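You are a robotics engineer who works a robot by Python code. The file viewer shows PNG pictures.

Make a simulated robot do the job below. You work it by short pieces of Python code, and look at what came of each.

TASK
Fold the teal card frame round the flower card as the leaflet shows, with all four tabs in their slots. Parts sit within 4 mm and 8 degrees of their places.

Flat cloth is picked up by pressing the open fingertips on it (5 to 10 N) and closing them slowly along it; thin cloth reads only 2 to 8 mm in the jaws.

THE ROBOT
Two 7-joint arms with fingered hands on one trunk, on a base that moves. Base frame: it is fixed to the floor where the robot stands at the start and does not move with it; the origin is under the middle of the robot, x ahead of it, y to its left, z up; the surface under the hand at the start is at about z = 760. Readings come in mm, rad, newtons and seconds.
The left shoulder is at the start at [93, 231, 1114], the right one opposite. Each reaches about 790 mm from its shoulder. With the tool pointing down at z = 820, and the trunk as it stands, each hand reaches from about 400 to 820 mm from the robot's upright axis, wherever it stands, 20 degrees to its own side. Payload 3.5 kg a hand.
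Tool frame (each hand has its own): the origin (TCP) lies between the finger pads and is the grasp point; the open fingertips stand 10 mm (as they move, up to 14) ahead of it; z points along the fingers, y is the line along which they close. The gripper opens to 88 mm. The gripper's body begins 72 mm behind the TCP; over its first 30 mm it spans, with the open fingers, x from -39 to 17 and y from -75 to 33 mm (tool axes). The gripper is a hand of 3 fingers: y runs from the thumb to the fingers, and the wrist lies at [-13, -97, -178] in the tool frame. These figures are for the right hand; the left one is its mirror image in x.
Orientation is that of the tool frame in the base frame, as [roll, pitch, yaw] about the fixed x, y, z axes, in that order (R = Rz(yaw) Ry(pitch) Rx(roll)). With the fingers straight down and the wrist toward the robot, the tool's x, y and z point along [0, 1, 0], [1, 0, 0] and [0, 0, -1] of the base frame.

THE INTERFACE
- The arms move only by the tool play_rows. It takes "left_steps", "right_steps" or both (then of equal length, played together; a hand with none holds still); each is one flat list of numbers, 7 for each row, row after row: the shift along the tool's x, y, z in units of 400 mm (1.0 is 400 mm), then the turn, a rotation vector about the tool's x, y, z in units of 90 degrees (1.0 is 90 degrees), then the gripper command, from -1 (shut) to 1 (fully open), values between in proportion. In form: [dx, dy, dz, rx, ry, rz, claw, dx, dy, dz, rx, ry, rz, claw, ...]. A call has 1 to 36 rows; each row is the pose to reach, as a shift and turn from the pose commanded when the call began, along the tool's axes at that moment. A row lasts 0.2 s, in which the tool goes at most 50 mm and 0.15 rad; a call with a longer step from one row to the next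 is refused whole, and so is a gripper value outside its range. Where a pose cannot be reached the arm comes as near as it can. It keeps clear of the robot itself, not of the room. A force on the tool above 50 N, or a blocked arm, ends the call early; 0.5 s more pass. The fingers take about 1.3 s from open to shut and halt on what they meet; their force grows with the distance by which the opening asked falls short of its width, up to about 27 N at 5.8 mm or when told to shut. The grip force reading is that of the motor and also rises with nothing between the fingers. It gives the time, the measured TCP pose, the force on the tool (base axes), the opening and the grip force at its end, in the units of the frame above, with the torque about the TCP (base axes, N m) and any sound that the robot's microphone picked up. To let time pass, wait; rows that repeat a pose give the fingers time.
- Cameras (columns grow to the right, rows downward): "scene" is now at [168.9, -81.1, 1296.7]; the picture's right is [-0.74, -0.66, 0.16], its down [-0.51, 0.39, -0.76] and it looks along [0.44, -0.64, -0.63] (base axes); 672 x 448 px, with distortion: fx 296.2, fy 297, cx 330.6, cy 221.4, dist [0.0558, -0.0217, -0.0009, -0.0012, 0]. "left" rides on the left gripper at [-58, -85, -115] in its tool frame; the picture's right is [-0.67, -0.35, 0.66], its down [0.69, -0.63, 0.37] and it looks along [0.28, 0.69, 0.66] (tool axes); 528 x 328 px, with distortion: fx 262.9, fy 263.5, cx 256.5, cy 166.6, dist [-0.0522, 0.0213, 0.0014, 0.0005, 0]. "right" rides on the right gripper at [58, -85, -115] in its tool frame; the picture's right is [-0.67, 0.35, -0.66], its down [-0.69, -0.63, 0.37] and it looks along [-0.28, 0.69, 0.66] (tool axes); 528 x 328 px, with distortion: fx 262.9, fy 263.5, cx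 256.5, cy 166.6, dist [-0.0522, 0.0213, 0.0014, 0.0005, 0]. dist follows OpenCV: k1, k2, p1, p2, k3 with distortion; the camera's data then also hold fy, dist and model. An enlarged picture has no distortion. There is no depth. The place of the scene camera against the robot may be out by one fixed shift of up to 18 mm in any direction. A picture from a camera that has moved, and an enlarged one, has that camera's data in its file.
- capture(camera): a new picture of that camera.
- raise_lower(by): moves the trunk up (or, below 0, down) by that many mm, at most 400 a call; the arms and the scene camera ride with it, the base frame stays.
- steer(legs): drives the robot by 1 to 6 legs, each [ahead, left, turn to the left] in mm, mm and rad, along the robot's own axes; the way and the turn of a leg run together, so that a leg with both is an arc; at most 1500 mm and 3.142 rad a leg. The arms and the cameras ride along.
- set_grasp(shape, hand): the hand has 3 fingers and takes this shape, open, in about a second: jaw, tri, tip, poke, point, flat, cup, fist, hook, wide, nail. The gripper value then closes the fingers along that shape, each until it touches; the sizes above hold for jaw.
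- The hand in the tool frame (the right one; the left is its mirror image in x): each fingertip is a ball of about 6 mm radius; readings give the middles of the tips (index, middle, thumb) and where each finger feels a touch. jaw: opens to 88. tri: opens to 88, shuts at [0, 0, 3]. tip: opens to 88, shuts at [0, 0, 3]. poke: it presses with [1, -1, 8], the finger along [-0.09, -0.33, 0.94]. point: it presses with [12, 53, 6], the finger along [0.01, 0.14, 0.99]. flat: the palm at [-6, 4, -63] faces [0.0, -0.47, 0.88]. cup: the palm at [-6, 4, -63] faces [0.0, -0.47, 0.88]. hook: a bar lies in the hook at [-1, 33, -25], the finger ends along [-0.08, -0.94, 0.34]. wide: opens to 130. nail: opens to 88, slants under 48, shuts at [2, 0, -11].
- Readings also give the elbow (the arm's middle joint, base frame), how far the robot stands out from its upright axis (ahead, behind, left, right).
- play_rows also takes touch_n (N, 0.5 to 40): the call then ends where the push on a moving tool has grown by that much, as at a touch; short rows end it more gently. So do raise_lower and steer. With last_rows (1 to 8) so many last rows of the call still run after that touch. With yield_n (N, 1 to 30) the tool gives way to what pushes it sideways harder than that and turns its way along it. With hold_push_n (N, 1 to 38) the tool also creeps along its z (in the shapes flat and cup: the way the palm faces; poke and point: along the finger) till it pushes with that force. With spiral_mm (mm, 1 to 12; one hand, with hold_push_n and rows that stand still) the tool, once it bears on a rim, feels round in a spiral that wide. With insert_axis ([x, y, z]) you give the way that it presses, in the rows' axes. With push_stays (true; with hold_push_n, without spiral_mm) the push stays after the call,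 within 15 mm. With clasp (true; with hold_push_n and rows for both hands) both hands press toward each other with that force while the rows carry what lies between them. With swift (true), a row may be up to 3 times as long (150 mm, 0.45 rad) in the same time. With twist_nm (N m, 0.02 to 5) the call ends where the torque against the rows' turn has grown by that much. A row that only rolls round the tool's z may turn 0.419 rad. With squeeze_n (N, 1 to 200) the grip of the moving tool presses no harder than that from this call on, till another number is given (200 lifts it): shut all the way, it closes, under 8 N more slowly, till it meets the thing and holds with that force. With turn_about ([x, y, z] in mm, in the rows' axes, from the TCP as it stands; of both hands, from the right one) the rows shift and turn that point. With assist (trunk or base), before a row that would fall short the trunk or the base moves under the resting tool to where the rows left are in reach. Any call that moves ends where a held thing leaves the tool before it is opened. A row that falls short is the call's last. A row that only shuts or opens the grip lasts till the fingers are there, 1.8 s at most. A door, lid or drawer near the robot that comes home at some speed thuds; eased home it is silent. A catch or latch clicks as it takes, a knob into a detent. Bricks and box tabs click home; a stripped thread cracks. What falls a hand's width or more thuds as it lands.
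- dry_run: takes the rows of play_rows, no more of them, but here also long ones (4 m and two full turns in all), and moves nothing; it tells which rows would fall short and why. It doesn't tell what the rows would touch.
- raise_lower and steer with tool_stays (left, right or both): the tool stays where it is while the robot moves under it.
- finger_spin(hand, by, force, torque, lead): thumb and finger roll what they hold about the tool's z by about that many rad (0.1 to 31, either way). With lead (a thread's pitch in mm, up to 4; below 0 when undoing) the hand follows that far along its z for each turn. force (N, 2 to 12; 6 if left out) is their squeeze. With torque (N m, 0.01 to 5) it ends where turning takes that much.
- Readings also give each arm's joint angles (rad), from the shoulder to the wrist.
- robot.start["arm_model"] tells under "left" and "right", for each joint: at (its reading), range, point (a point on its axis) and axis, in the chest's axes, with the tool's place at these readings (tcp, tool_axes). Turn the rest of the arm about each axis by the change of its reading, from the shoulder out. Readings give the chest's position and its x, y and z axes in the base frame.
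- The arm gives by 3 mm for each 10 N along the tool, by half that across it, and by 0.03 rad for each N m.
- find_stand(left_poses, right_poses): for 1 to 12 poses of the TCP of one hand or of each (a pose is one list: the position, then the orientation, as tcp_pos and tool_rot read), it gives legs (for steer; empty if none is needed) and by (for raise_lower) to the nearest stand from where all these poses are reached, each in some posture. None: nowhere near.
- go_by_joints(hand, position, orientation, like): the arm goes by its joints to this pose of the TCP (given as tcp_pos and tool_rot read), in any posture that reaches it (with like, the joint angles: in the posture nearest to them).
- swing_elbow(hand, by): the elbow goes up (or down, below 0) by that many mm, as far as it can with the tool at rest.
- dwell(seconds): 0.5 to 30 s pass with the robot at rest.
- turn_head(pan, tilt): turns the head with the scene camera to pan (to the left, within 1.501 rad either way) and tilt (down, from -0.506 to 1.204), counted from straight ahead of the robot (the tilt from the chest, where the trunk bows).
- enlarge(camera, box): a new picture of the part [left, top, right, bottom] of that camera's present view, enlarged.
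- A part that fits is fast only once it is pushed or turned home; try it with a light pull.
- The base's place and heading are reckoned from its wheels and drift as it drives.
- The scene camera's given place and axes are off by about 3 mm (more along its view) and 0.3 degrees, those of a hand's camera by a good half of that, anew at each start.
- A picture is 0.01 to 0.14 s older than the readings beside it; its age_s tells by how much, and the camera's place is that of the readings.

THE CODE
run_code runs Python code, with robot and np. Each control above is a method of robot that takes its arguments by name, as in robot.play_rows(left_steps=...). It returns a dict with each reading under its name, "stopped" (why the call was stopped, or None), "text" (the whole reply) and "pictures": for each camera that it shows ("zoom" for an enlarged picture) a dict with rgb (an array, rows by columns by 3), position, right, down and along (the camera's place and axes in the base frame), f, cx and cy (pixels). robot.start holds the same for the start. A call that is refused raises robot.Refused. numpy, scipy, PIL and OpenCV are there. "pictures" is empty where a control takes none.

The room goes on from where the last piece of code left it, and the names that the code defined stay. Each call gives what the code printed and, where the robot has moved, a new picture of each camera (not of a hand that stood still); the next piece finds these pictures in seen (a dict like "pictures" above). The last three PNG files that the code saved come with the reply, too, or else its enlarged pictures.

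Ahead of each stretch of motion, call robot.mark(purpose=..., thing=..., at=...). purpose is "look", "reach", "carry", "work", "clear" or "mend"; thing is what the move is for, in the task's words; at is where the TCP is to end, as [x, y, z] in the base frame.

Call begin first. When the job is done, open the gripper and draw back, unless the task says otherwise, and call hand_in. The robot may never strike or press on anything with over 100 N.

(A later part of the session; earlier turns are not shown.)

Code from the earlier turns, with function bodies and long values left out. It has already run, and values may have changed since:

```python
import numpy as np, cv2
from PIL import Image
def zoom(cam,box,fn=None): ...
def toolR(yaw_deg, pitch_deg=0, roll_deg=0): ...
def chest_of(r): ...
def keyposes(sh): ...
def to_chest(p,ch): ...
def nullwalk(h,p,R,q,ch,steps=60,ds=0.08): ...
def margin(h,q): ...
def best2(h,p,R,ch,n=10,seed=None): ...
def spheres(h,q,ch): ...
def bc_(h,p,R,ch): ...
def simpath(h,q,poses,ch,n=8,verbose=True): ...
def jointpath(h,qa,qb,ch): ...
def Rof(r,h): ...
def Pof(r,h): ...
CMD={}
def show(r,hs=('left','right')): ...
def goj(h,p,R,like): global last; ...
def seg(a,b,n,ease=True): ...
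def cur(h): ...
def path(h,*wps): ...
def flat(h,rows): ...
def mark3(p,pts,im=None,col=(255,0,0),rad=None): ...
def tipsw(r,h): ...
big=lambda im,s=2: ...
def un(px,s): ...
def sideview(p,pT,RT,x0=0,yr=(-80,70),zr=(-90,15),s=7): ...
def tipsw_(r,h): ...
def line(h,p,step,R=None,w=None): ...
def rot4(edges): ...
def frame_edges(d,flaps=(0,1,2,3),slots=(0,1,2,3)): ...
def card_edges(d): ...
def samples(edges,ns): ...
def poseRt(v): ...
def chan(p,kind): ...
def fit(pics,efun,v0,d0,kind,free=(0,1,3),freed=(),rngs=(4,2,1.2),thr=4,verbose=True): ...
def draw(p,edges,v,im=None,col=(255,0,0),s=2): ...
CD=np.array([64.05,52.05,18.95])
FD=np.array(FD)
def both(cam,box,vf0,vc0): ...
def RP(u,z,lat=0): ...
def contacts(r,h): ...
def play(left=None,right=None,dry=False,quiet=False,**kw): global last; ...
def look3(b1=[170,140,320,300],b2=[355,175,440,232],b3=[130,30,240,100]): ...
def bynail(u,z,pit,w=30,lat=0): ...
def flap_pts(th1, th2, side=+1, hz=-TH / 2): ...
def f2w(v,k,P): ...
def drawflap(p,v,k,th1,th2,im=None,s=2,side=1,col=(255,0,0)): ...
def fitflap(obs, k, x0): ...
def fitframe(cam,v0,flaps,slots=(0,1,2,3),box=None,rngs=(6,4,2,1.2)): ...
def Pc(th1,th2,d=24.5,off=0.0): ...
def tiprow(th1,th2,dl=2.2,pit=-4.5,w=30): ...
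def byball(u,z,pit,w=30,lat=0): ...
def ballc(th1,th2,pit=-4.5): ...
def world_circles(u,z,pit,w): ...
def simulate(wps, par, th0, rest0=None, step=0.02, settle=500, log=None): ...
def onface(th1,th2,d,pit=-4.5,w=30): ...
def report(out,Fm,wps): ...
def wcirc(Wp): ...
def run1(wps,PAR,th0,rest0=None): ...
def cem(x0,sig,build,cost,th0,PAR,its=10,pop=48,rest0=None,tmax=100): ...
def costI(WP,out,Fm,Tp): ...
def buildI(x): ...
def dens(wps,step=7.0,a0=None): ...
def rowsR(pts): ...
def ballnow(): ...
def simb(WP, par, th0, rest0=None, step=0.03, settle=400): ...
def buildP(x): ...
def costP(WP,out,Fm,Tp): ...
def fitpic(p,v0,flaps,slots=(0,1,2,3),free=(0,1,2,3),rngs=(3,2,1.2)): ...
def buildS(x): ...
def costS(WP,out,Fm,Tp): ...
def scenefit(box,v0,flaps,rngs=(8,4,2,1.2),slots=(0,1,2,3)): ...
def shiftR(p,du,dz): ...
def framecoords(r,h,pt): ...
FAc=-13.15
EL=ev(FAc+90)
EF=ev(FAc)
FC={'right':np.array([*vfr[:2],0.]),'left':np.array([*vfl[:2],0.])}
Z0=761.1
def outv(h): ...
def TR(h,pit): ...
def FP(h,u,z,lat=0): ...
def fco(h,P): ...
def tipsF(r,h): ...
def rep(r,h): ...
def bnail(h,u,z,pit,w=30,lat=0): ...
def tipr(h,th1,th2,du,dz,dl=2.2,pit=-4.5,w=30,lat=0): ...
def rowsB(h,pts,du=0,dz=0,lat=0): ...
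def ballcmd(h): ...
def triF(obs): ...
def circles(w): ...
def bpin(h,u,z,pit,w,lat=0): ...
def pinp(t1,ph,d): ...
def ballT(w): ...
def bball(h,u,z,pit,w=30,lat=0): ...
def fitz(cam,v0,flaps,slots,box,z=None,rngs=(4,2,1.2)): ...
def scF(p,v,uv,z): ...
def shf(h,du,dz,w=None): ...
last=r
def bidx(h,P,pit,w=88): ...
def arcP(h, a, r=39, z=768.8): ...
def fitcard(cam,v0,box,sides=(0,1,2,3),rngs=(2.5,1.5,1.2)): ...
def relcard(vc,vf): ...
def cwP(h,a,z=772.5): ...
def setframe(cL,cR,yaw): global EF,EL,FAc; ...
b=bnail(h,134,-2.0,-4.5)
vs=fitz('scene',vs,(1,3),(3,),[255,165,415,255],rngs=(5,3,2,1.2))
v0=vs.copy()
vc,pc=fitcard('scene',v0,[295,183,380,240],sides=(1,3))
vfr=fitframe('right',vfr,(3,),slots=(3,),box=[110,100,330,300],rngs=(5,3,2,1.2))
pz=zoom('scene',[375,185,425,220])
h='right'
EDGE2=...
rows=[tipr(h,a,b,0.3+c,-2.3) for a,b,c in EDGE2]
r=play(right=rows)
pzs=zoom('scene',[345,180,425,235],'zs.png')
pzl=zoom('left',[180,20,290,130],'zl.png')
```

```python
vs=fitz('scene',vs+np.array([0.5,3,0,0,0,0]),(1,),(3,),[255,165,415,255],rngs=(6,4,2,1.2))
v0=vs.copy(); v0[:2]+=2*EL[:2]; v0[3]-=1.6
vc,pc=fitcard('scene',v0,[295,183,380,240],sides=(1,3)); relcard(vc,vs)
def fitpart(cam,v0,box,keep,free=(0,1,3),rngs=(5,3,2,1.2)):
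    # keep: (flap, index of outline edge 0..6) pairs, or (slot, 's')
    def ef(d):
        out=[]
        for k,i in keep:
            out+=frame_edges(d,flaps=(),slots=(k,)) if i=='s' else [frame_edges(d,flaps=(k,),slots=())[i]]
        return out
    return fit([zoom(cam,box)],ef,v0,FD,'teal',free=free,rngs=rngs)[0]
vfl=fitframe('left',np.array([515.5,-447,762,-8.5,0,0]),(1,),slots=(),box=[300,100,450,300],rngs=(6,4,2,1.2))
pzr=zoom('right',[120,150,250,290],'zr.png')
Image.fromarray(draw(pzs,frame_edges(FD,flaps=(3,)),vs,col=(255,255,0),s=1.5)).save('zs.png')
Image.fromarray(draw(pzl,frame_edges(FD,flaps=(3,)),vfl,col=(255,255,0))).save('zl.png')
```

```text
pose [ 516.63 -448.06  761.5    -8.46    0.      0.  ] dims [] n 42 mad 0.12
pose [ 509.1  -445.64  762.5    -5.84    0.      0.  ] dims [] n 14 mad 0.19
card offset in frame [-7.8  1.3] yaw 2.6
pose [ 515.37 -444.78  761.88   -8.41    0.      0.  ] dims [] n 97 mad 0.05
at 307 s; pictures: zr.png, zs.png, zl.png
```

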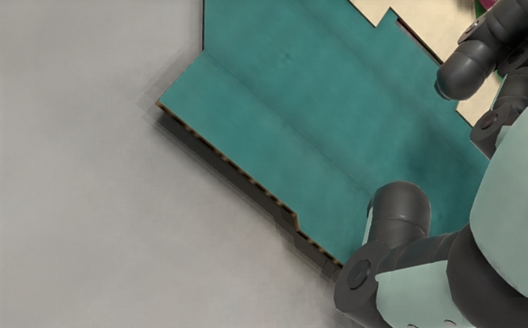

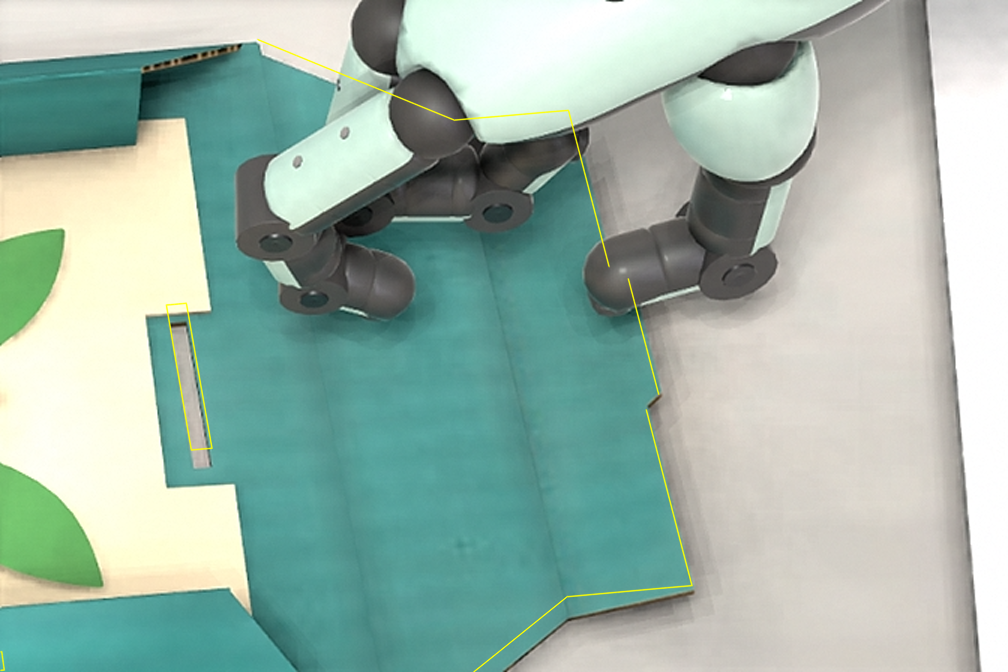

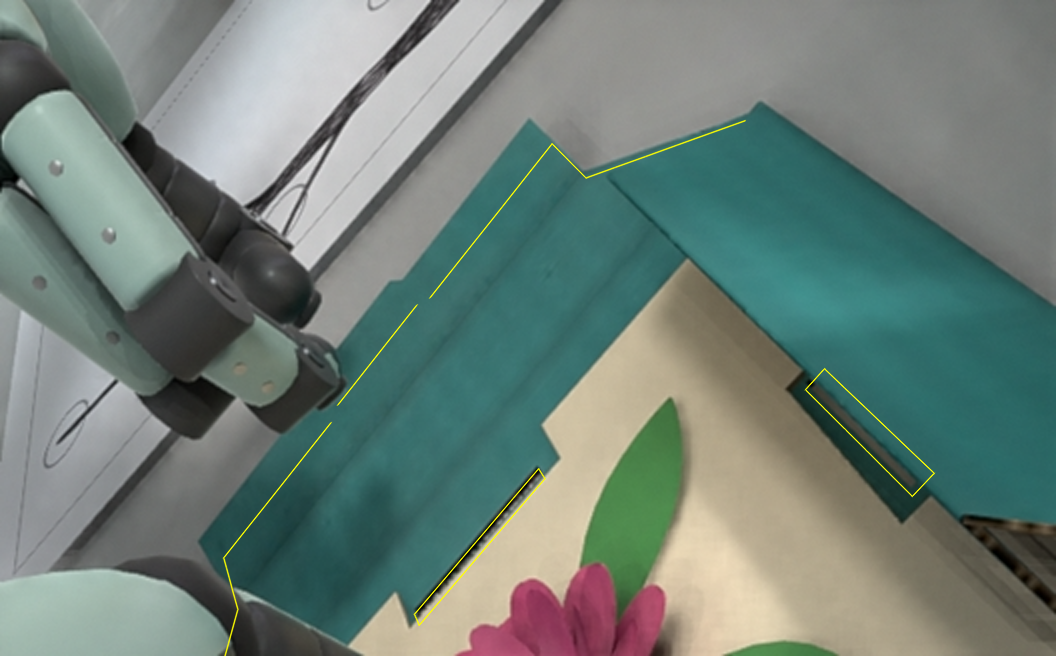

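```python
vs=fitz('scene',[514.2,-447.7,761.5,-8.8,0,0],(1,),(3,),[255,165,415,255],rngs=(3,2,1.2))
vfr=fitpart('right',np.array([516.8,-441.5,761.2,-8.3,0,0]),[120,80,300,240],[(3,0),(3,6),(3,'s'),(1,'s')],rngs=(3,2,1.2))
x=fitflap([(pzl,vfl,'e-',1,(265,60)),(pzl,vfl,'g2-',1,(293,87)),(pzl,vfl,'e+',1,(100,271)),(pzr,vfr,'e-',1,(157,102)),(pzr,vfr,'g2-',1,(205,51))],3,[0,10])
print(Pc(*x).round(1), fco('right',vfr[:3]).round(1))
Image.fromarray(drawflap(pzr,vfr,3,*x)).save('zr.png')
v0=vs.copy(); v0[:2]+=2*EL[:2]; v0[3]-=1.6
vc,pc=fitcard('scene',v0,[295,183,380,240],sides=(1,3)); relcard(vc,vs)
Image.fromarray(draw(pc,card_edges(CD),vc,im=draw(pc,frame_edges(FD,flaps=()),vs,col=(255,255,0),s=1.5),s=1.5)).save('zs.png')
```

```text
pose [ 515.14 -447.96  761.5    -8.55    0.      0.  ] dims [] n 43 mad 0.15
pose [ 518.83 -440.25  761.2    -8.22    0.      0.  ] dims [] n 33 mad 0.07
angles [ 0.6 13.8] res mm [ 0.1  0.4 -0.3  0.3 -0.   0.4  0.2 -0.1 -0.3 -0.6]
[137.3   6.5] [-7.2  0.1  1.8]
pose [ 516.36 -442.98  762.5   -10.46    0.      0.  ] dims [] n 21 mad 0.18
card offset in frame [0.5 5.1] yaw -1.9
at 310 s; pictures: zr.png, zs.png
```

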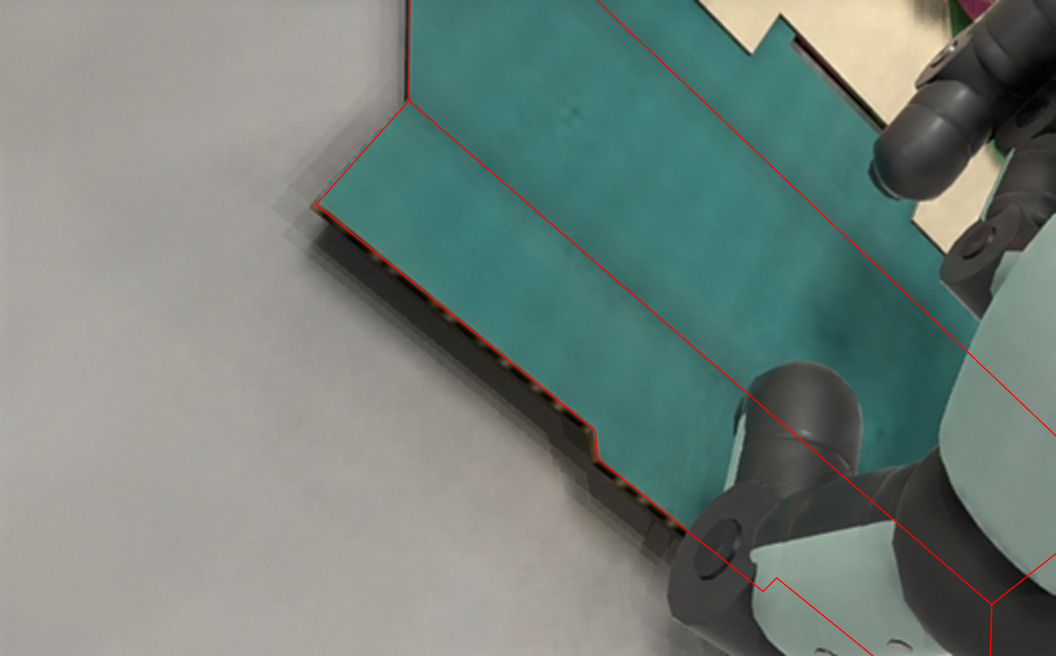

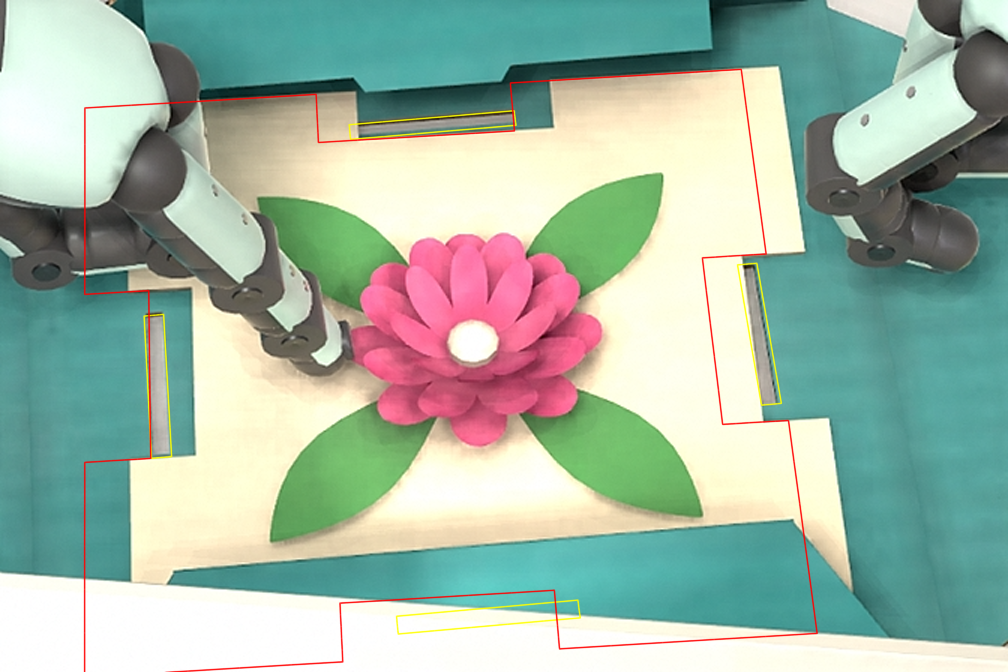

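```python
zoom('scene',[265,160,405,250],'zs.png')
pl=robot.capture(camera='left')['pictures']['left']; pr=robot.capture(camera='right')['pictures']['right']
Image.fromarray(big(pl['rgb'],2)).save('l.png'); Image.fromarray(big(pr['rgb'],2)).save('r.png')
```

```text
at 313 s; pictures: zs.png, l.png, r.png
```

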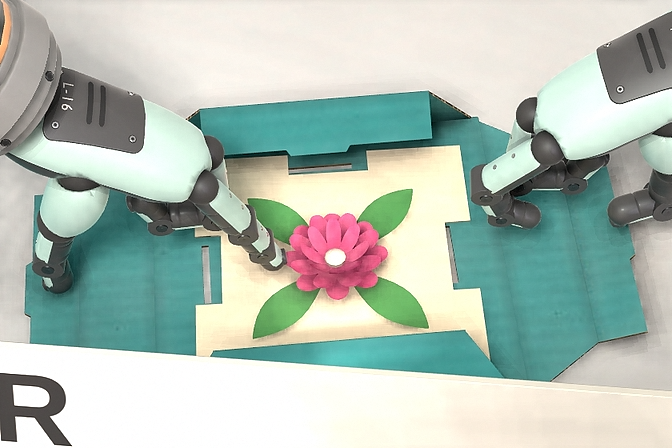

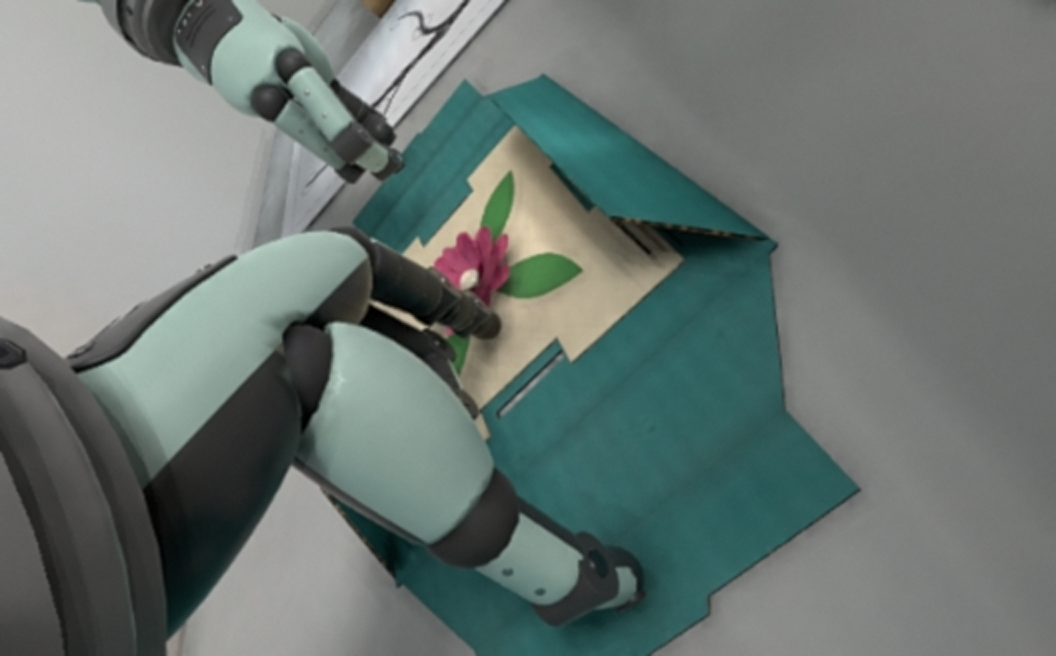

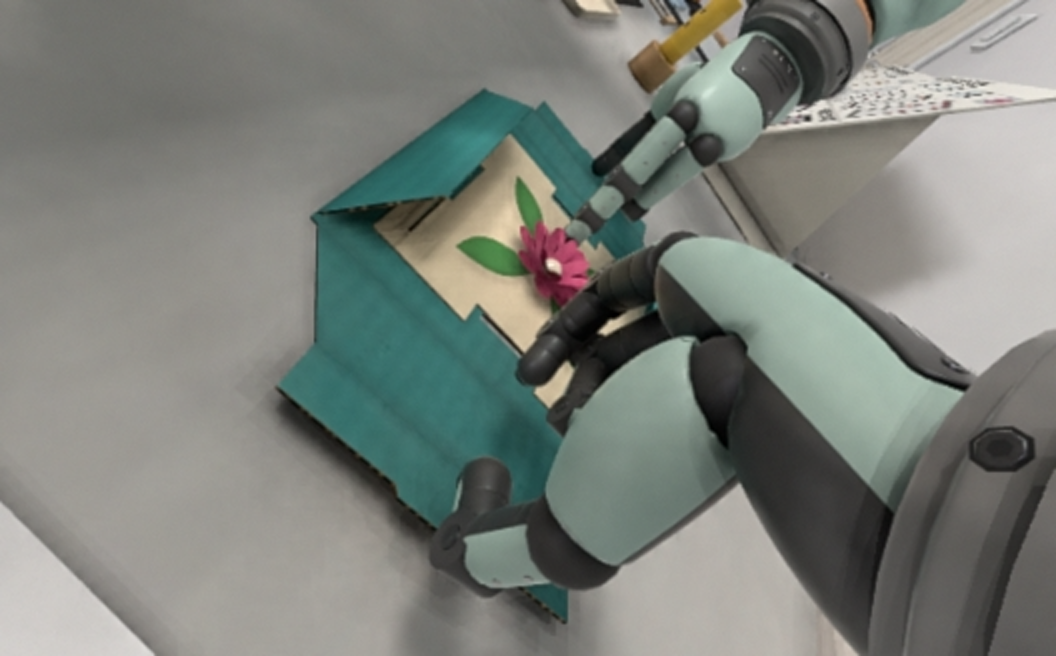

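```python
h='left'; p,R,w=cur(h); tg=p+np.array([0,0,17.])
robot.mark(purpose='mend',thing='flower card (take the wandering fingertip off it)',at=[float(x) for x in tg])
r=play(left=path(h,(tg,R,88,3),(tg,R,88,1)))
rep(r,'left'); rep(r,'right')
pzs=zoom('scene',[290,165,385,245],'zs.png'); pzl=zoom('left',[240,30,400,150],'zl.png'); pzr=zoom('right',[150,35,290,150],'zr.png')
```

```text
t 314.3 stopped: None chest [10.3, -325.8, 1113.7]
left [530.3, -365.6, 781.2] yaw -98.4 pitch -2.0 roll -0.1 F [0.1, 0.2, 0.6] w 82.0 g 0.1 tips [[0.1, 49.0, 2.0], [8.1, -2.6, -40.1], [0.5, -49.4, 1.1]] q [1.73, 0.98, -2.11, 1.57, -0.39, 0.43, 1.56] clear leaf 54
  > left joints allow a turn about the tool's z of: [4.887, -2.793]
  > stops so far: 2
left tcp [83.1 20.1  1.5] nail [126.7  22.8   1.4] {'index': [34.1, 19.8, 1.6], 'middle': [87.1, 60.1, 9.6], 'thumb': [132.4, 17.2, 1.9]} Fu 0.2 Fz 0.6 touch None
right tcp [101.1  16.    1.5] nail [119.1  18.9   1.5] {'index': [81.2, 28.9, 1.1], 'middle': [107.7, 55.4, 8.3], 'thumb': [122.3, 26.3, 1.0]} Fu -0.9 Fz -1.2 touch None
at 316 s; pictures: scene, left, zs.png, zl.png, zr.png
```

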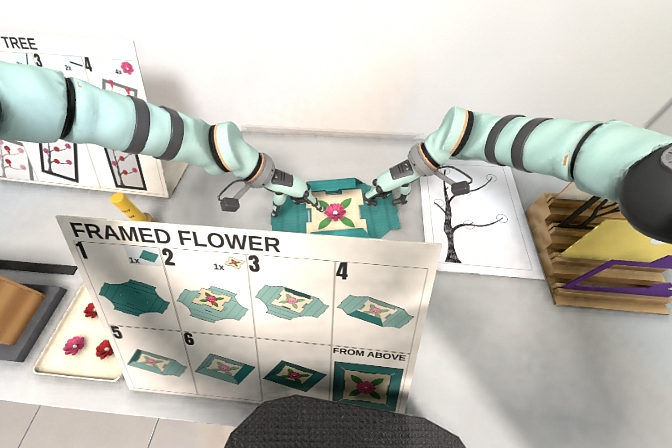

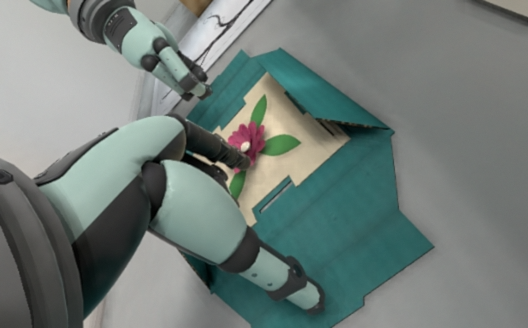

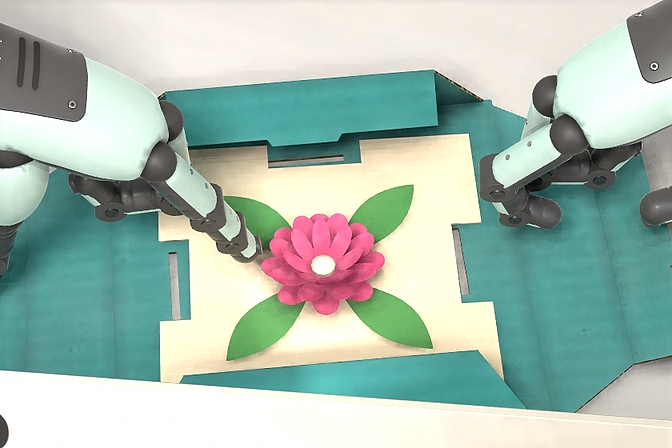

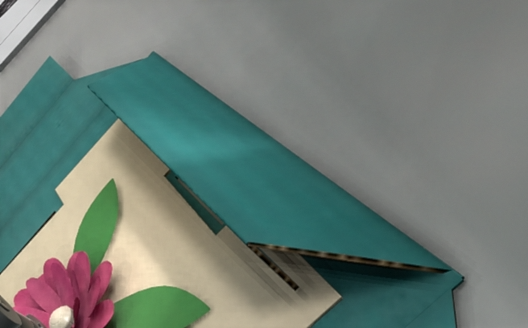

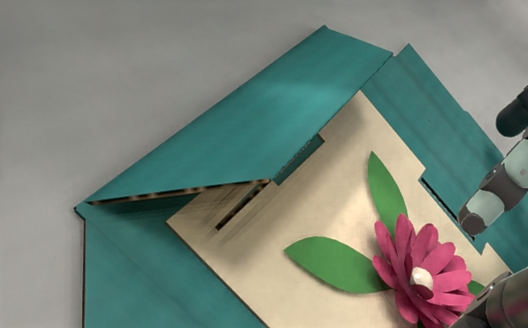

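```python
vfl=fitframe('left',vfl,(1,),slots=(1,),box=[240,100,450,310],rngs=(4,2,1.2))
vs=fitpart('scene',[515,-447.9,761.5,-8.6,0,0],[265,165,405,250],[(1,2),(1,3),(1,4),(1,'s'),(0,'s'),(3,0),(1,1)],rngs=(3,2,1.2))
v0=vs.copy(); v0[:2]-=3*EL[:2]; v0[3]-=1.6
vc,pc=fitcard('scene',v0,[295,183,380,240],sides=(0,1,3)); relcard(vc,vs)
Image.fromarray(draw(pc,card_edges(CD),vc,im=draw(pc,frame_edges(FD,flaps=()),vs,col=(255,255,0),s=1.5),s=1.5)).save('zs.png')
v0=vfl.copy(); v0[:2]-=3*EL[:2]; v0[3]-=1.6
vc,pc=fitcard('left',v0,[220,90,370,240],sides=(1,)); relcard(vc,vfl)
print('far wall'); xf=fitflap([(pzs,vs,'g2-',-1,(435,70)),(pzs,vs,'e-',-1,(438,124)),(pzs,vs,'t-',-1,(339,140)),(pzs,vs,'t+',-1,(275,145))],0,[100,120]); print(Pc(*xf).round(1))
print('near wall'); xn=fitflap([(pzl,vfl,'h2-',-1,(247,243)),(pzl,vfl,'e-',-1,(293,290)),(pzr,vfr,'h2+',-1,(272,180)),(pzr,vfr,'e+',-1,(218,229))],2,[134,134]); print(Pc(*xn).round(1))
Image.fromarray(drawflap(pzs,vs,0,*xf,s=1.5,side=-1)).save('zs2.png'); Image.fromarray(drawflap(pzl,vfl,2,*xn,side=-1)).save('zl.png')
```

```text
pose [ 516.6  -444.59  761.97   -8.27    0.      0.  ] dims [] n 157 mad 0.06
pose [ 514.78 -448.79  761.5    -8.41    0.      0.  ] dims [] n 80 mad 0.13
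pose [ 514.49 -450.5   762.5   -10.41    0.      0.  ] dims [] n 150 mad 0.10
card offset in frame [-0.  -1.7] yaw -2.0
pose [ 516.57 -446.84  762.97   -9.96    0.      0.  ] dims [] n 45 mad 0.05
card offset in frame [ 0.3 -2.2] yaw -1.7
far wall
angles [107.3  99.6] res mm [-0.8  0.2  0.2 -0.1 -0.4 -0.1 -1.1  0.2]
[48.2 20.9]
near wall
angles [137.  134.2] res mm [ 0.7 -0.1  0.9  0.6 -1.5 -0.5 -0.2  0.5]
[56.  -1.6]
at 320 s; pictures: zs.png, zs2.png, zl.png
```

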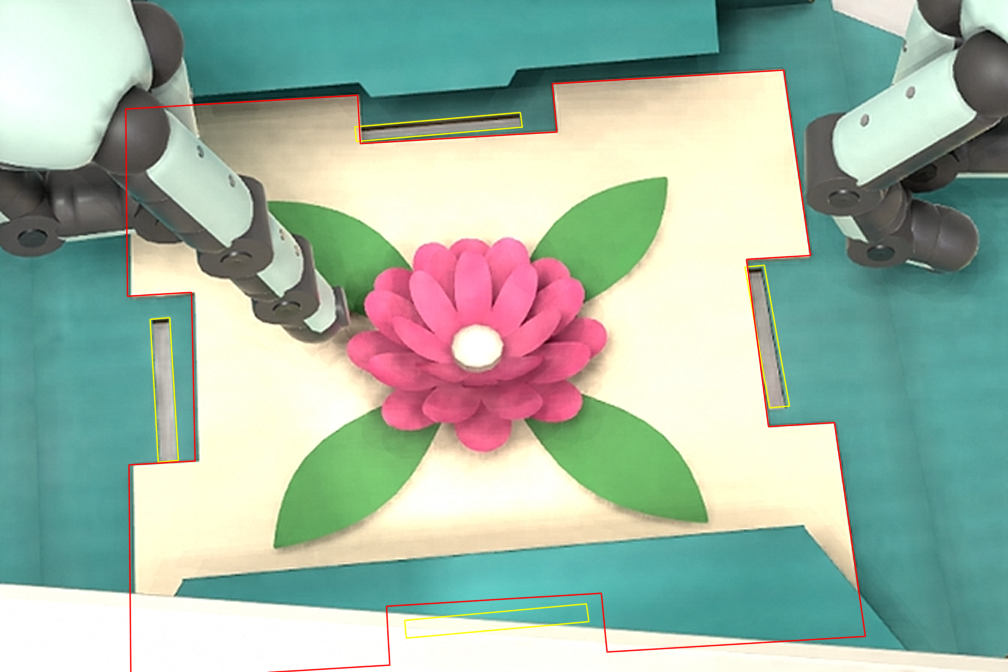

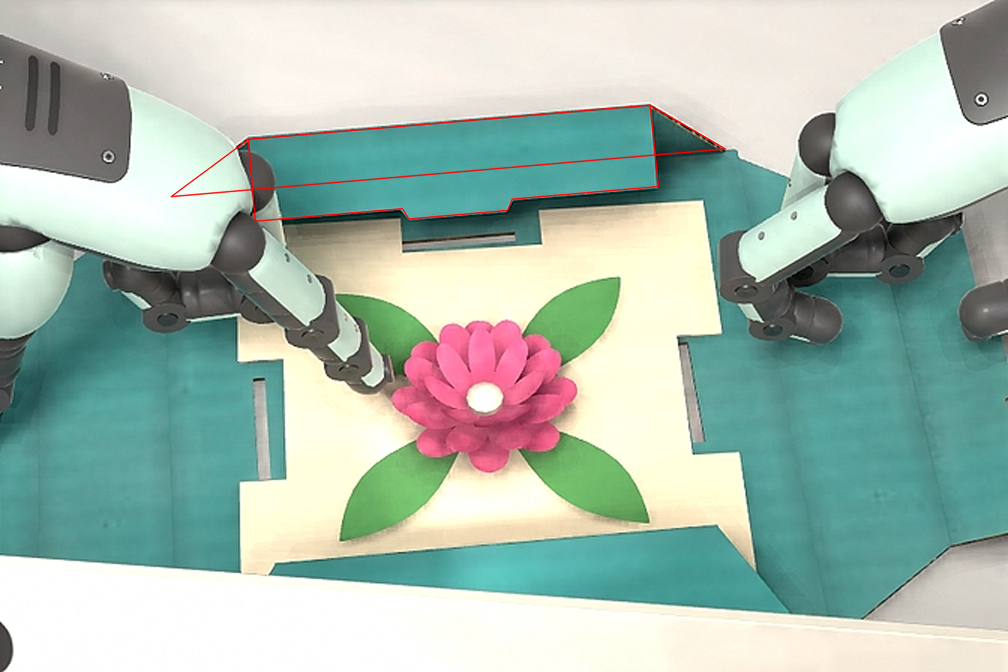

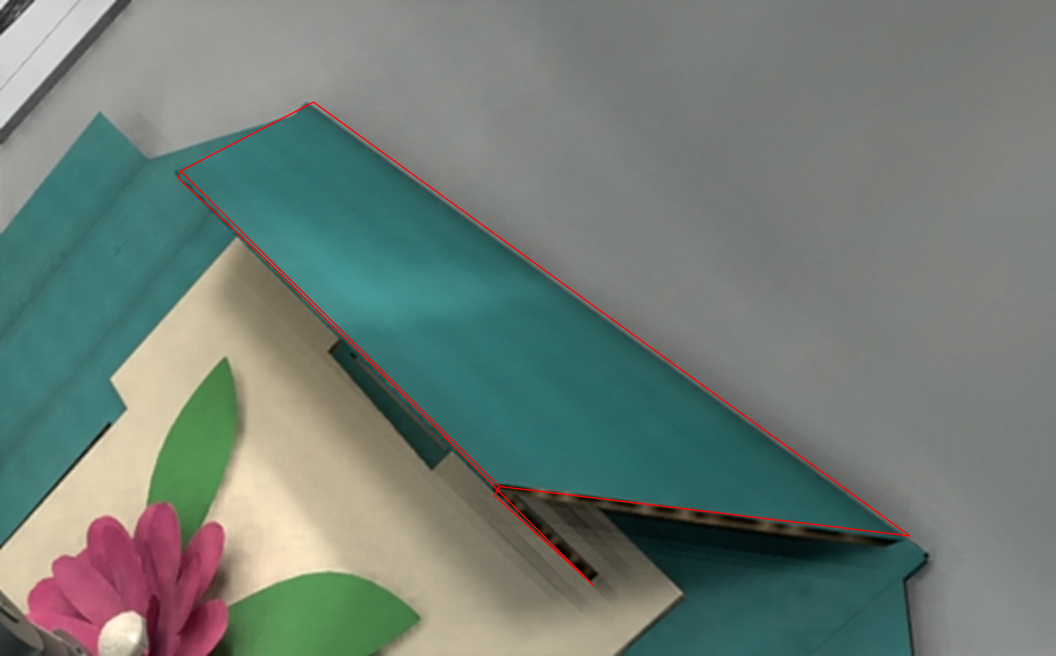

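```python
setframe(vfl[:2]+np.array([1.5,2.8]),vfl[:2]+np.array([1.3,3.3]),-8.3)
CF=np.array([*FC['right'][:2],0.]); ch=chest_of(last); q0=np.array(last['right_joint angles'])
def farP(u,z,side=0): return CF+u*EF-side*EL+np.array([0,0,Z0+z])   # u outward (far), side to the right
for al in (35,45,55,65):
    for side in (0,20):
        R=toolR(FAc+90-al,-4); print(al,side)
        simpath('right',q0,[(farP(30,50,60),toolR(FAc+90-al/2,-4)),(farP(66,30,side),R),(farP(61,8,side),R)],ch,n=5)
```

```text
35 0
   right [ 539. -505.  811.] True clear 110 minq6 0.76 [ 1.72  0.45 -1.88  0.98 -0.6   0.76  1.68]
   right [ 583. -451.  791.] True clear 55 minq6 0.52 [ 1.74  0.22 -2.01  0.79 -0.53  0.52  2.11]
   right [ 578. -450.  769.] True clear 47 minq6 0.49 [ 1.69  0.2  -2.    0.77 -0.54  0.49  2.09]
35 20
   right [ 539. -505.  811.] True clear 110 minq6 0.76 [ 1.72  0.45 -1.88  0.98 -0.6   0.76  1.68]
   right [ 580. -471.  791.] True clear 68 minq6 0.52 [ 1.73  0.27 -1.99  0.83 -0.53  0.52  2.07]
   right [ 575. -470.  769.] True clear 60 minq6 0.5 [ 1.69  0.25 -1.99  0.81 -0.54  0.5   2.05]
45 0
   right [ 539. -505.  811.] True clear 111 minq6 0.64 [ 1.74  0.47 -1.92  1.05 -0.58  0.64  1.81]
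   right [ 583. -451.  791.] True clear 59 minq6 0.29 [ 1.84  0.21 -2.17  0.92 -0.44  0.29  2.42]
   right [ 578. -450.  769.] True clear 48 minq6 0.27 [ 1.79  0.19 -2.17  0.9  -0.44  0.27  2.41]
45 20
   right [ 539. -505.  811.] True clear 111 minq6 0.64 [ 1.74  0.47 -1.92  1.05 -0.58  0.64  1.81]
   right [ 580. -471.  791.] True clear 69 minq6 0.29 [ 1.82  0.26 -2.15  0.96 -0.45  0.29  2.38]
   right [ 575. -470.  769.] True clear 60 minq6 0.27 [ 1.78  0.25 -2.15  0.94 -0.45  0.27  2.37]
55 0
   right [ 539. -505.  811.] True clear 111 minq6 0.52 [ 1.77  0.49 -1.96  1.12 -0.55  0.52  1.94]
   right [ 583. -451.  791.] True clear 56 minq6 0.11 [ 1.95  0.14 -2.37  1.01 -0.28  0.11  2.69]
   right [ 578. -450.  769.] True clear 45 minq6 0.08 [ 1.9   0.12 -2.38  0.99 -0.28  0.08  2.69]
55 20
   right [ 539. -505.  811.] True clear 111 minq6 0.52 [ 1.77  0.49 -1.96  1.12 -0.55  0.52  1.94]
   right [ 580. -471.  791.] True clear 64 minq6 0.11 [ 1.93  0.2  -2.35  1.05 -0.29  0.11  2.65]
   right [ 575. -470.  769.] True clear 54 minq6 0.08 [ 1.89  0.18 -2.35  1.03 -0.29  0.08  2.65]
65 0
   right [ 539. -505.  811.] True clear 109 minq6 0.41 [ 1.8   0.49 -2.02  1.18 -0.53  0.41  2.08]
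   right [ 583. -451.  791.] False clear 53 minq6 0.0 [ 2.05  0.02 -2.53  1.06 -0.06  0.    2.9 ]
   right [ 578. -450.  769.] False clear 40 minq6 0.0 [ 2.    0.   -2.53  1.04  0.04 -0.03  2.81]
65 20
   right [ 539. -505.  811.] True clear 109 minq6 0.41 [ 1.8   0.49 -2.02  1.18 -0.53  0.41  2.08]
   right [ 580. -471.  791.] False clear 59 minq6 0.01 [ 2.04  0.08 -2.53  1.1  -0.07 -0.01  2.86]
   right [ 575. -470.  769.] False clear 46 minq6 0.02 [ 1.99  0.07 -2.53  1.08  0.02 -0.05  2.77]
at 320 s; pictures: none, as the robot has not moved
```

```python
AL=42.; WF=28.
def farRow(uo,zo,al=AL,w=WF,pit=-5,side=18):
    # pose from the place of the outer (index) ball: uo outward, zo up; the pinch's middle is `side` to the right
    R=toolR(FAc+90-al,pit); ib=R@np.array([1.3,w/2+5.7,-10.9]); p=farP(uo,zo)-ib
    p=p-EL*((p-CF)@EL+side); return (p,R,w)
def farF(r):
    out={}
    for n,t in zip(('index','middle','thumb'),r['right_fingertips']):
        B=Pof(r,'right')+Rof(r,'right')@np.array(t)-CF; out[n]=[round(float(a),1) for a in (B@EF,B[2]-Z0,-B@EL)]
    F=np.array(r.get('right_mean force',r['right_contact_force'])); print(out,'Fu %.1f Fz %.1f'%(F@EF,F[2]),'w',r['right_gripper_width'],r.get('right_touch'))
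rows={}
h='left'; CMD[h]=(Pof(last,h),Rof(last,h)); a=bnail(h,125.5,4,0.5)
rows[h]=path(h,(FP(h,106,17,0),a[1],30,7),(a[0],a[1],30,4))
h='right'; CMD[h]=(Pof(last,h),Rof(last,h)); p,R,w=cur(h); s0=farRow(80,52); s1=farRow(80,42)
rows[h]=path(h,(p+np.array([0,0,22])+12*EF+15*EL,toolR(FAc+90-10,-4.5),30,3),(s0[0],s0[1],WF-1.5,6),(s1[0],s1[1],WF-1.5,2))
rows[h]=[(a_,b_,30 if i<4 else 26.8) for i,(a_,b_,c_) in enumerate(rows[h])]
play(left=rows['left'],right=rows['right'],dry=True)
robot.mark(purpose='mend',thing='far wall of the teal card frame (its tab came out; go astride it)',at=[float(x) for x in s1[0]])
r=play(left=rows['left'],right=rows['right'])
rep(r,'left'); farF(r)
pzs=zoom('scene',[295,160,385,220],'zs.png')
```

```text
every row is in reach
left fingertips at the last pose, as now bent (base frame): [[526.0, -384.0, 758.0], [541.0, -334.0, 800.0], [540.0, -286.0, 760.0]]
right fingertips at the last pose, as now bent (base frame): [[597.0, -456.0, 804.0], [582.0, -479.0, 829.0], [565.0, -483.0, 801.0]]
t 325.0 stopped: None chest [10.3, -325.3, 1113.7]
left [532.0, -334.7, 759.9] yaw -98.4 pitch 0.5 roll -0.1 F [0.1, -0.4, 0.4] w 30.0 g 0.0 tips [[-1.1, 20.5, -10.8], [8.1, -2.8, -39.3], [-1.1, -21.0, -11.0]] q [1.69, 1.01, -2.14, 1.56, -0.41, 0.44, 1.53] clear leaf 43
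right [583.7, -469.8, 790.8] yaw 39.8 pitch -5.0 roll -0.2 F [-0.5, 0.6, 0.4] w 25.7 g 0.1 tips [[1.1, 19.0, -9.9], [-6.7, -3.5, -39.8], [1.4, -20.3, -10.9]] q [1.79, 0.28, -2.1, 0.94, -0.46, 0.33, 2.28] clear leaf 70
  > left joints allow a turn about the tool's z of: [4.712, -2.618]
  > right joints allow a turn about the tool's z of: [0.349, -0.349]
  > stops so far: 2
left tcp [108.   -1.2  -1.7] nail [125.4   3.3  -1.7] {'index': [87.4, 9.4, -2.8], 'middle': [110.4, 38.1, 6.4], 'thumb': [128.9, 10.0, -2.7]} Fu -0.4 Fz 0.4 touch None
{'index': [80.5, 41.2, 4.5], 'middle': [69.5, 69.1, 28.2], 'thumb': [54.0, 38.8, 33.5]} Fu -0.6 Fz 0.4 w 25.7 None
at 325 s; pictures: scene, right, left, zs.png
```

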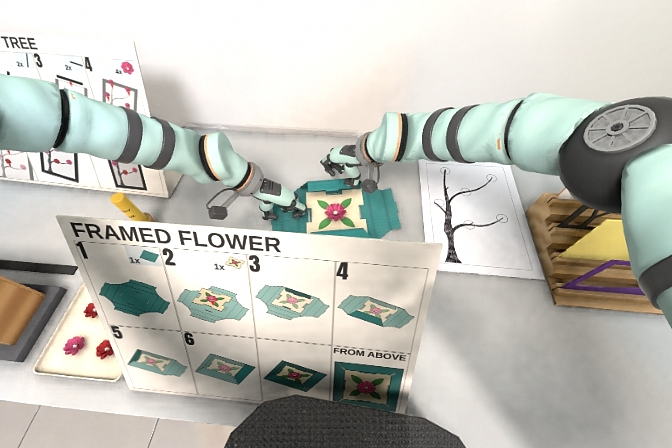

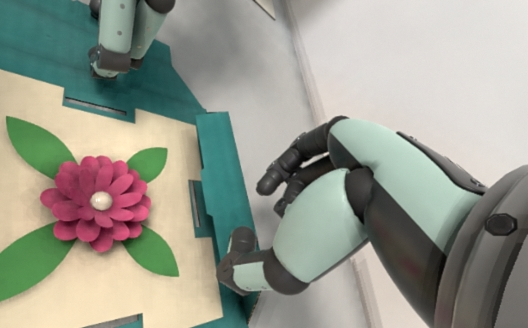

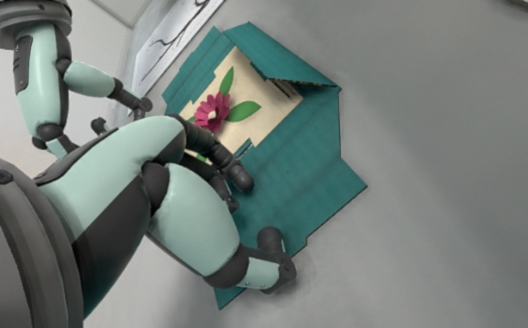

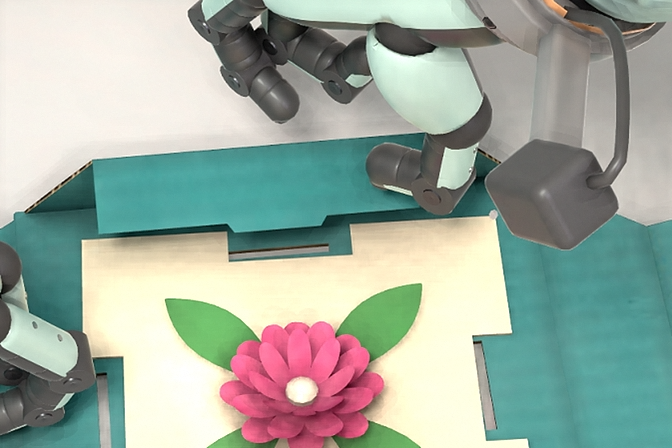

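```python
vs=fitpart('scene',vs,[265,165,405,250],[(1,2),(1,3),(1,4),(1,'s'),(0,'s'),(3,0),(1,1)],rngs=(3,2,1.2))
pr=robot.capture(camera='right')['pictures']['right']
def ef(d): return frame_edges(d,flaps=(),slots=(0,1,3))+frame_edges(d,flaps=(1,),slots=())
vfr=fit([pr],ef,[CF[0],CF[1],761.3,-8.3,0,0],FD,'teal',free=(0,1,3),rngs=(5,3,2,1.2))[0]
pzr=zoom('right',[170,100,320,300]); Image.fromarray(draw(pzr,frame_edges(FD,flaps=(1,)),vfr,col=(255,255,0))).save('zr.png')
xf=fitflap([(pzs,vs,'g2+',-1,(94,160)),(pzs,vs,'e+',-1,(98,233)),(pzs,vs,'t-',-1,(323,224)),(pzs,vs,'t+',-1,(233,231))],0,[107,100]); print(Pc(*xf).round(1))
print(triF([(pzs,vs,(281,104)),(pr,vfr,(267,186))]),triF([(pzs,vs,(386,164)),(pr,vfr,(243,240))]))
```

```text
pose [ 514.86 -448.86  761.5    -8.5     0.      0.  ] dims [] n 73 mad 0.09
pose [ 519.48 -441.85  761.3    -8.15    0.      0.  ] dims [] n 70 mad 0.16
angles [106.5 104.3] res mm [-0.6  0.2  0.1 -0.1 -0.5 -0.1  0.3  0. ]
[49.4 19.6]
(array([78.8, -4.4, 41.4]), [0.8, 0.8]) (array([ 58.2, -33.1,  33.7]), [0.3, 0.3])
at 325 s; pictures: zr.png
```

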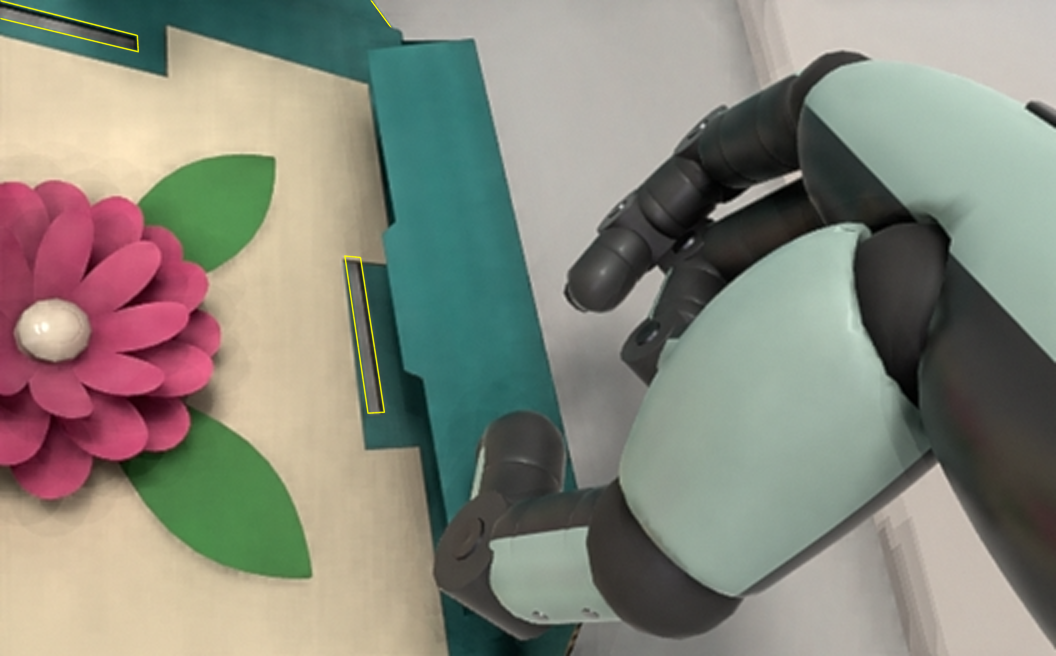

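```python
h='left'; CMD[h]=(Pof(last,h),Rof(last,h)); p,R,w=cur(h); tg=p+np.array([0,0,-3.5])
robot.mark(purpose='mend',thing='teal card frame (hold it by the flat left flap)',at=[float(x) for x in tg])
r=play(left=path(h,(tg,R,30,2),(tg,R,30,4)),hold_push_n=10,push_stays=True); rep(r,'left')
def fR(u,z): a=farRow(u,z); return (a[0],a[1],26.8)
rows=[fR(*a) for a in [(80,38.5),(80,35),(79.6,32),(79.1,29),(78.6,26.5),(78.2,24.3),(78.2,24.3),(78.2,24.3)]]
robot.mark(purpose='mend',thing='far wall of the teal card frame (tab back over its slot)',at=[float(x) for x in rows[-1][0]])
r=play(right=rows); farF(r); rep(r,'left')
pzs=zoom('scene',[295,168,375,218],'zs.png'); pzr=zoom('right',[160,100,310,280],'zr.png')
```

```text
t 326.5 stopped: None chest [8.8, -324.9, 1114.0]
left [531.9, -337.6, 756.6] yaw -98.4 pitch 0.1 roll -0.1 F [0.5, -2.1, 10.6] w 29.9 g 0.0 tips [[-1.2, 19.8, -10.9], [8.1, -2.8, -39.3], [-1.0, -22.4, -11.7]] q [1.67, 1.0, -2.12, 1.55, -0.4, 0.44, 1.52] clear leaf 40
  > left_mean force: [0.01, -0.86, 10.81]
  > left_still pressing with: 10
  > left_touch: [[-4.0, 18.5, -4.8], -, [1.7, -19.6, -5.0]]
  > right_mean force: [0.05, 0.01, -0.08]
  > left joints allow a turn about the tool's z of: [4.712, -2.269]
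  > stops so far: 2
left tcp [105.1  -4.5  -1.4] nail [122.5  -0.2  -1.4] {'index': [85.3, 6.4, -2.6], 'middle': [107.8, 34.8, 6.8], 'thumb': [127.5, 7.2, -2.3]} Fu -0.8 Fz 10.8 touch [[-4.0, 18.5, -4.8], None, [1.7, -19.6, -5.0]]
t 329.0 stopped: None chest [8.9, -324.4, 1114.2]
right [580.2, -470.4, 773.7] yaw 39.8 pitch -5.0 roll -0.2 F [-1.0, 0.3, 1.3] w 25.8 g 0.2 tips [[1.1, 19.0, -9.9], [-6.7, -3.5, -39.8], [1.4, -20.3, -10.9]] q [1.75, 0.26, -2.08, 0.9, -0.47, 0.33, 2.25] clear leaf 61
  > left_mean force: [-0.92, 0.74, 10.92]
  > left_still pressing with: 10
  > left_touch: [[-3.8, 17.2, -5.0], -, -]
  > right_mean force: [0.04, 0.05, 0.31]
  > right_touch: [-, -, [-2.2, -14.8, -5.6]]
  > right joints allow a turn about the tool's z of: [0.349, -0.349]
  > stops so far: 2
{'index': [77.1, 24.1, 5.6], 'middle': [66.1, 52.0, 29.3], 'thumb': [50.6, 21.7, 34.6]} Fu 0.0 Fz 0.3 w 25.8 [None, None, [-2.2, -14.8, -5.6]]
left tcp [105.6  -4.4  -1.3] nail [123.3  -0.1  -1.2] {'index': [84.8, 6.5, -1.8], 'middle': [108.4, 34.9, 6.9], 'thumb': [128.0, 7.3, -2.2]} Fu 0.6 Fz 10.9 touch [[-3.8, 17.2, -5.0], None, None]
at 329 s; pictures: scene, right, zs.png, zr.png
```

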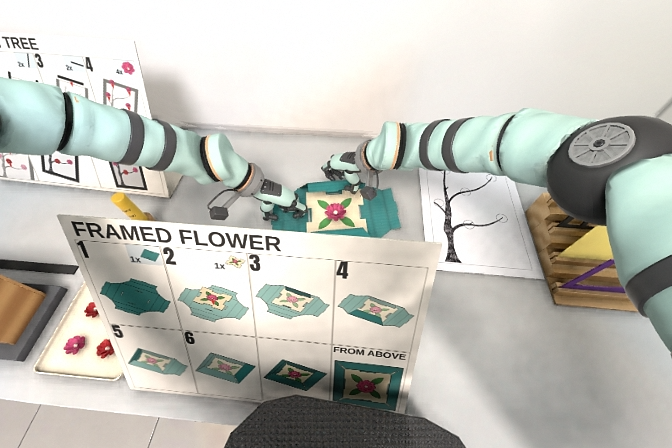

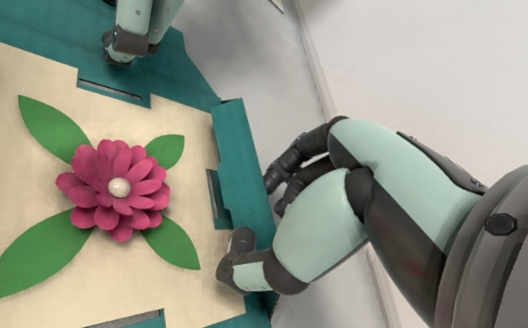

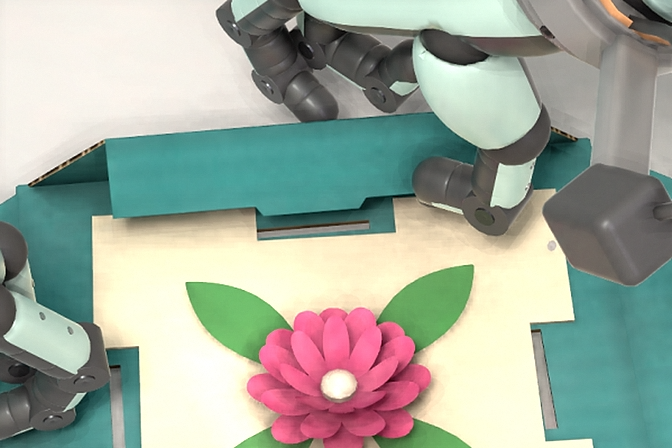

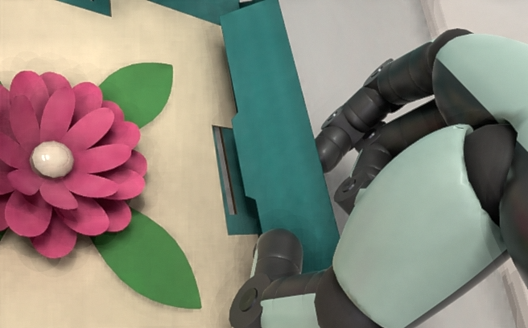

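```python
def meas_far(pts,x0):
    global vs
    vs=fitpart('scene',vs,[265,165,405,250],[(1,2),(1,3),(1,4),(1,'s'),(0,'s'),(3,'s'),(1,1),(1,5)],rngs=(4,2,1.2))
    x=fitflap([(pzs,vs,n,-1,uv) for n,uv in pts],0,x0); print('tip',Pc(*x).round(1),'H2',Pc(x[0],x[1],0).round(1))
    Image.fromarray(drawflap(pzs,vs,0,*x,s=1.5,side=-1,im=draw(pzs,frame_edges(FD,flaps=()),vs,col=(255,255,0),s=1.5))).save('zs.png'); return x
xf=meas_far([('g2+',(105,140)),('e+',(112,218)),('t+',(261,215)),('t-',(361,207))],[115,110])
print('thumb',scF(pzs,vs,(436,180),21.1),'index',scF(pzs,vs,(316,110),23.5))
```

```text
pose [ 514.98 -448.78  761.5    -8.36    0.      0.  ] dims [] n 69 mad 0.19
angles [112.2 124.5] res mm [-0.2 -0.1  0.1 -0.   0.4  0.1 -0.5 -0. ]
tip [53.9 10.6] H2 [67.3 31.1]
thumb [ 51.4 -33.4  21.1] index [77.4 -3.9 23.5]
at 329 s; pictures: zs.png
```

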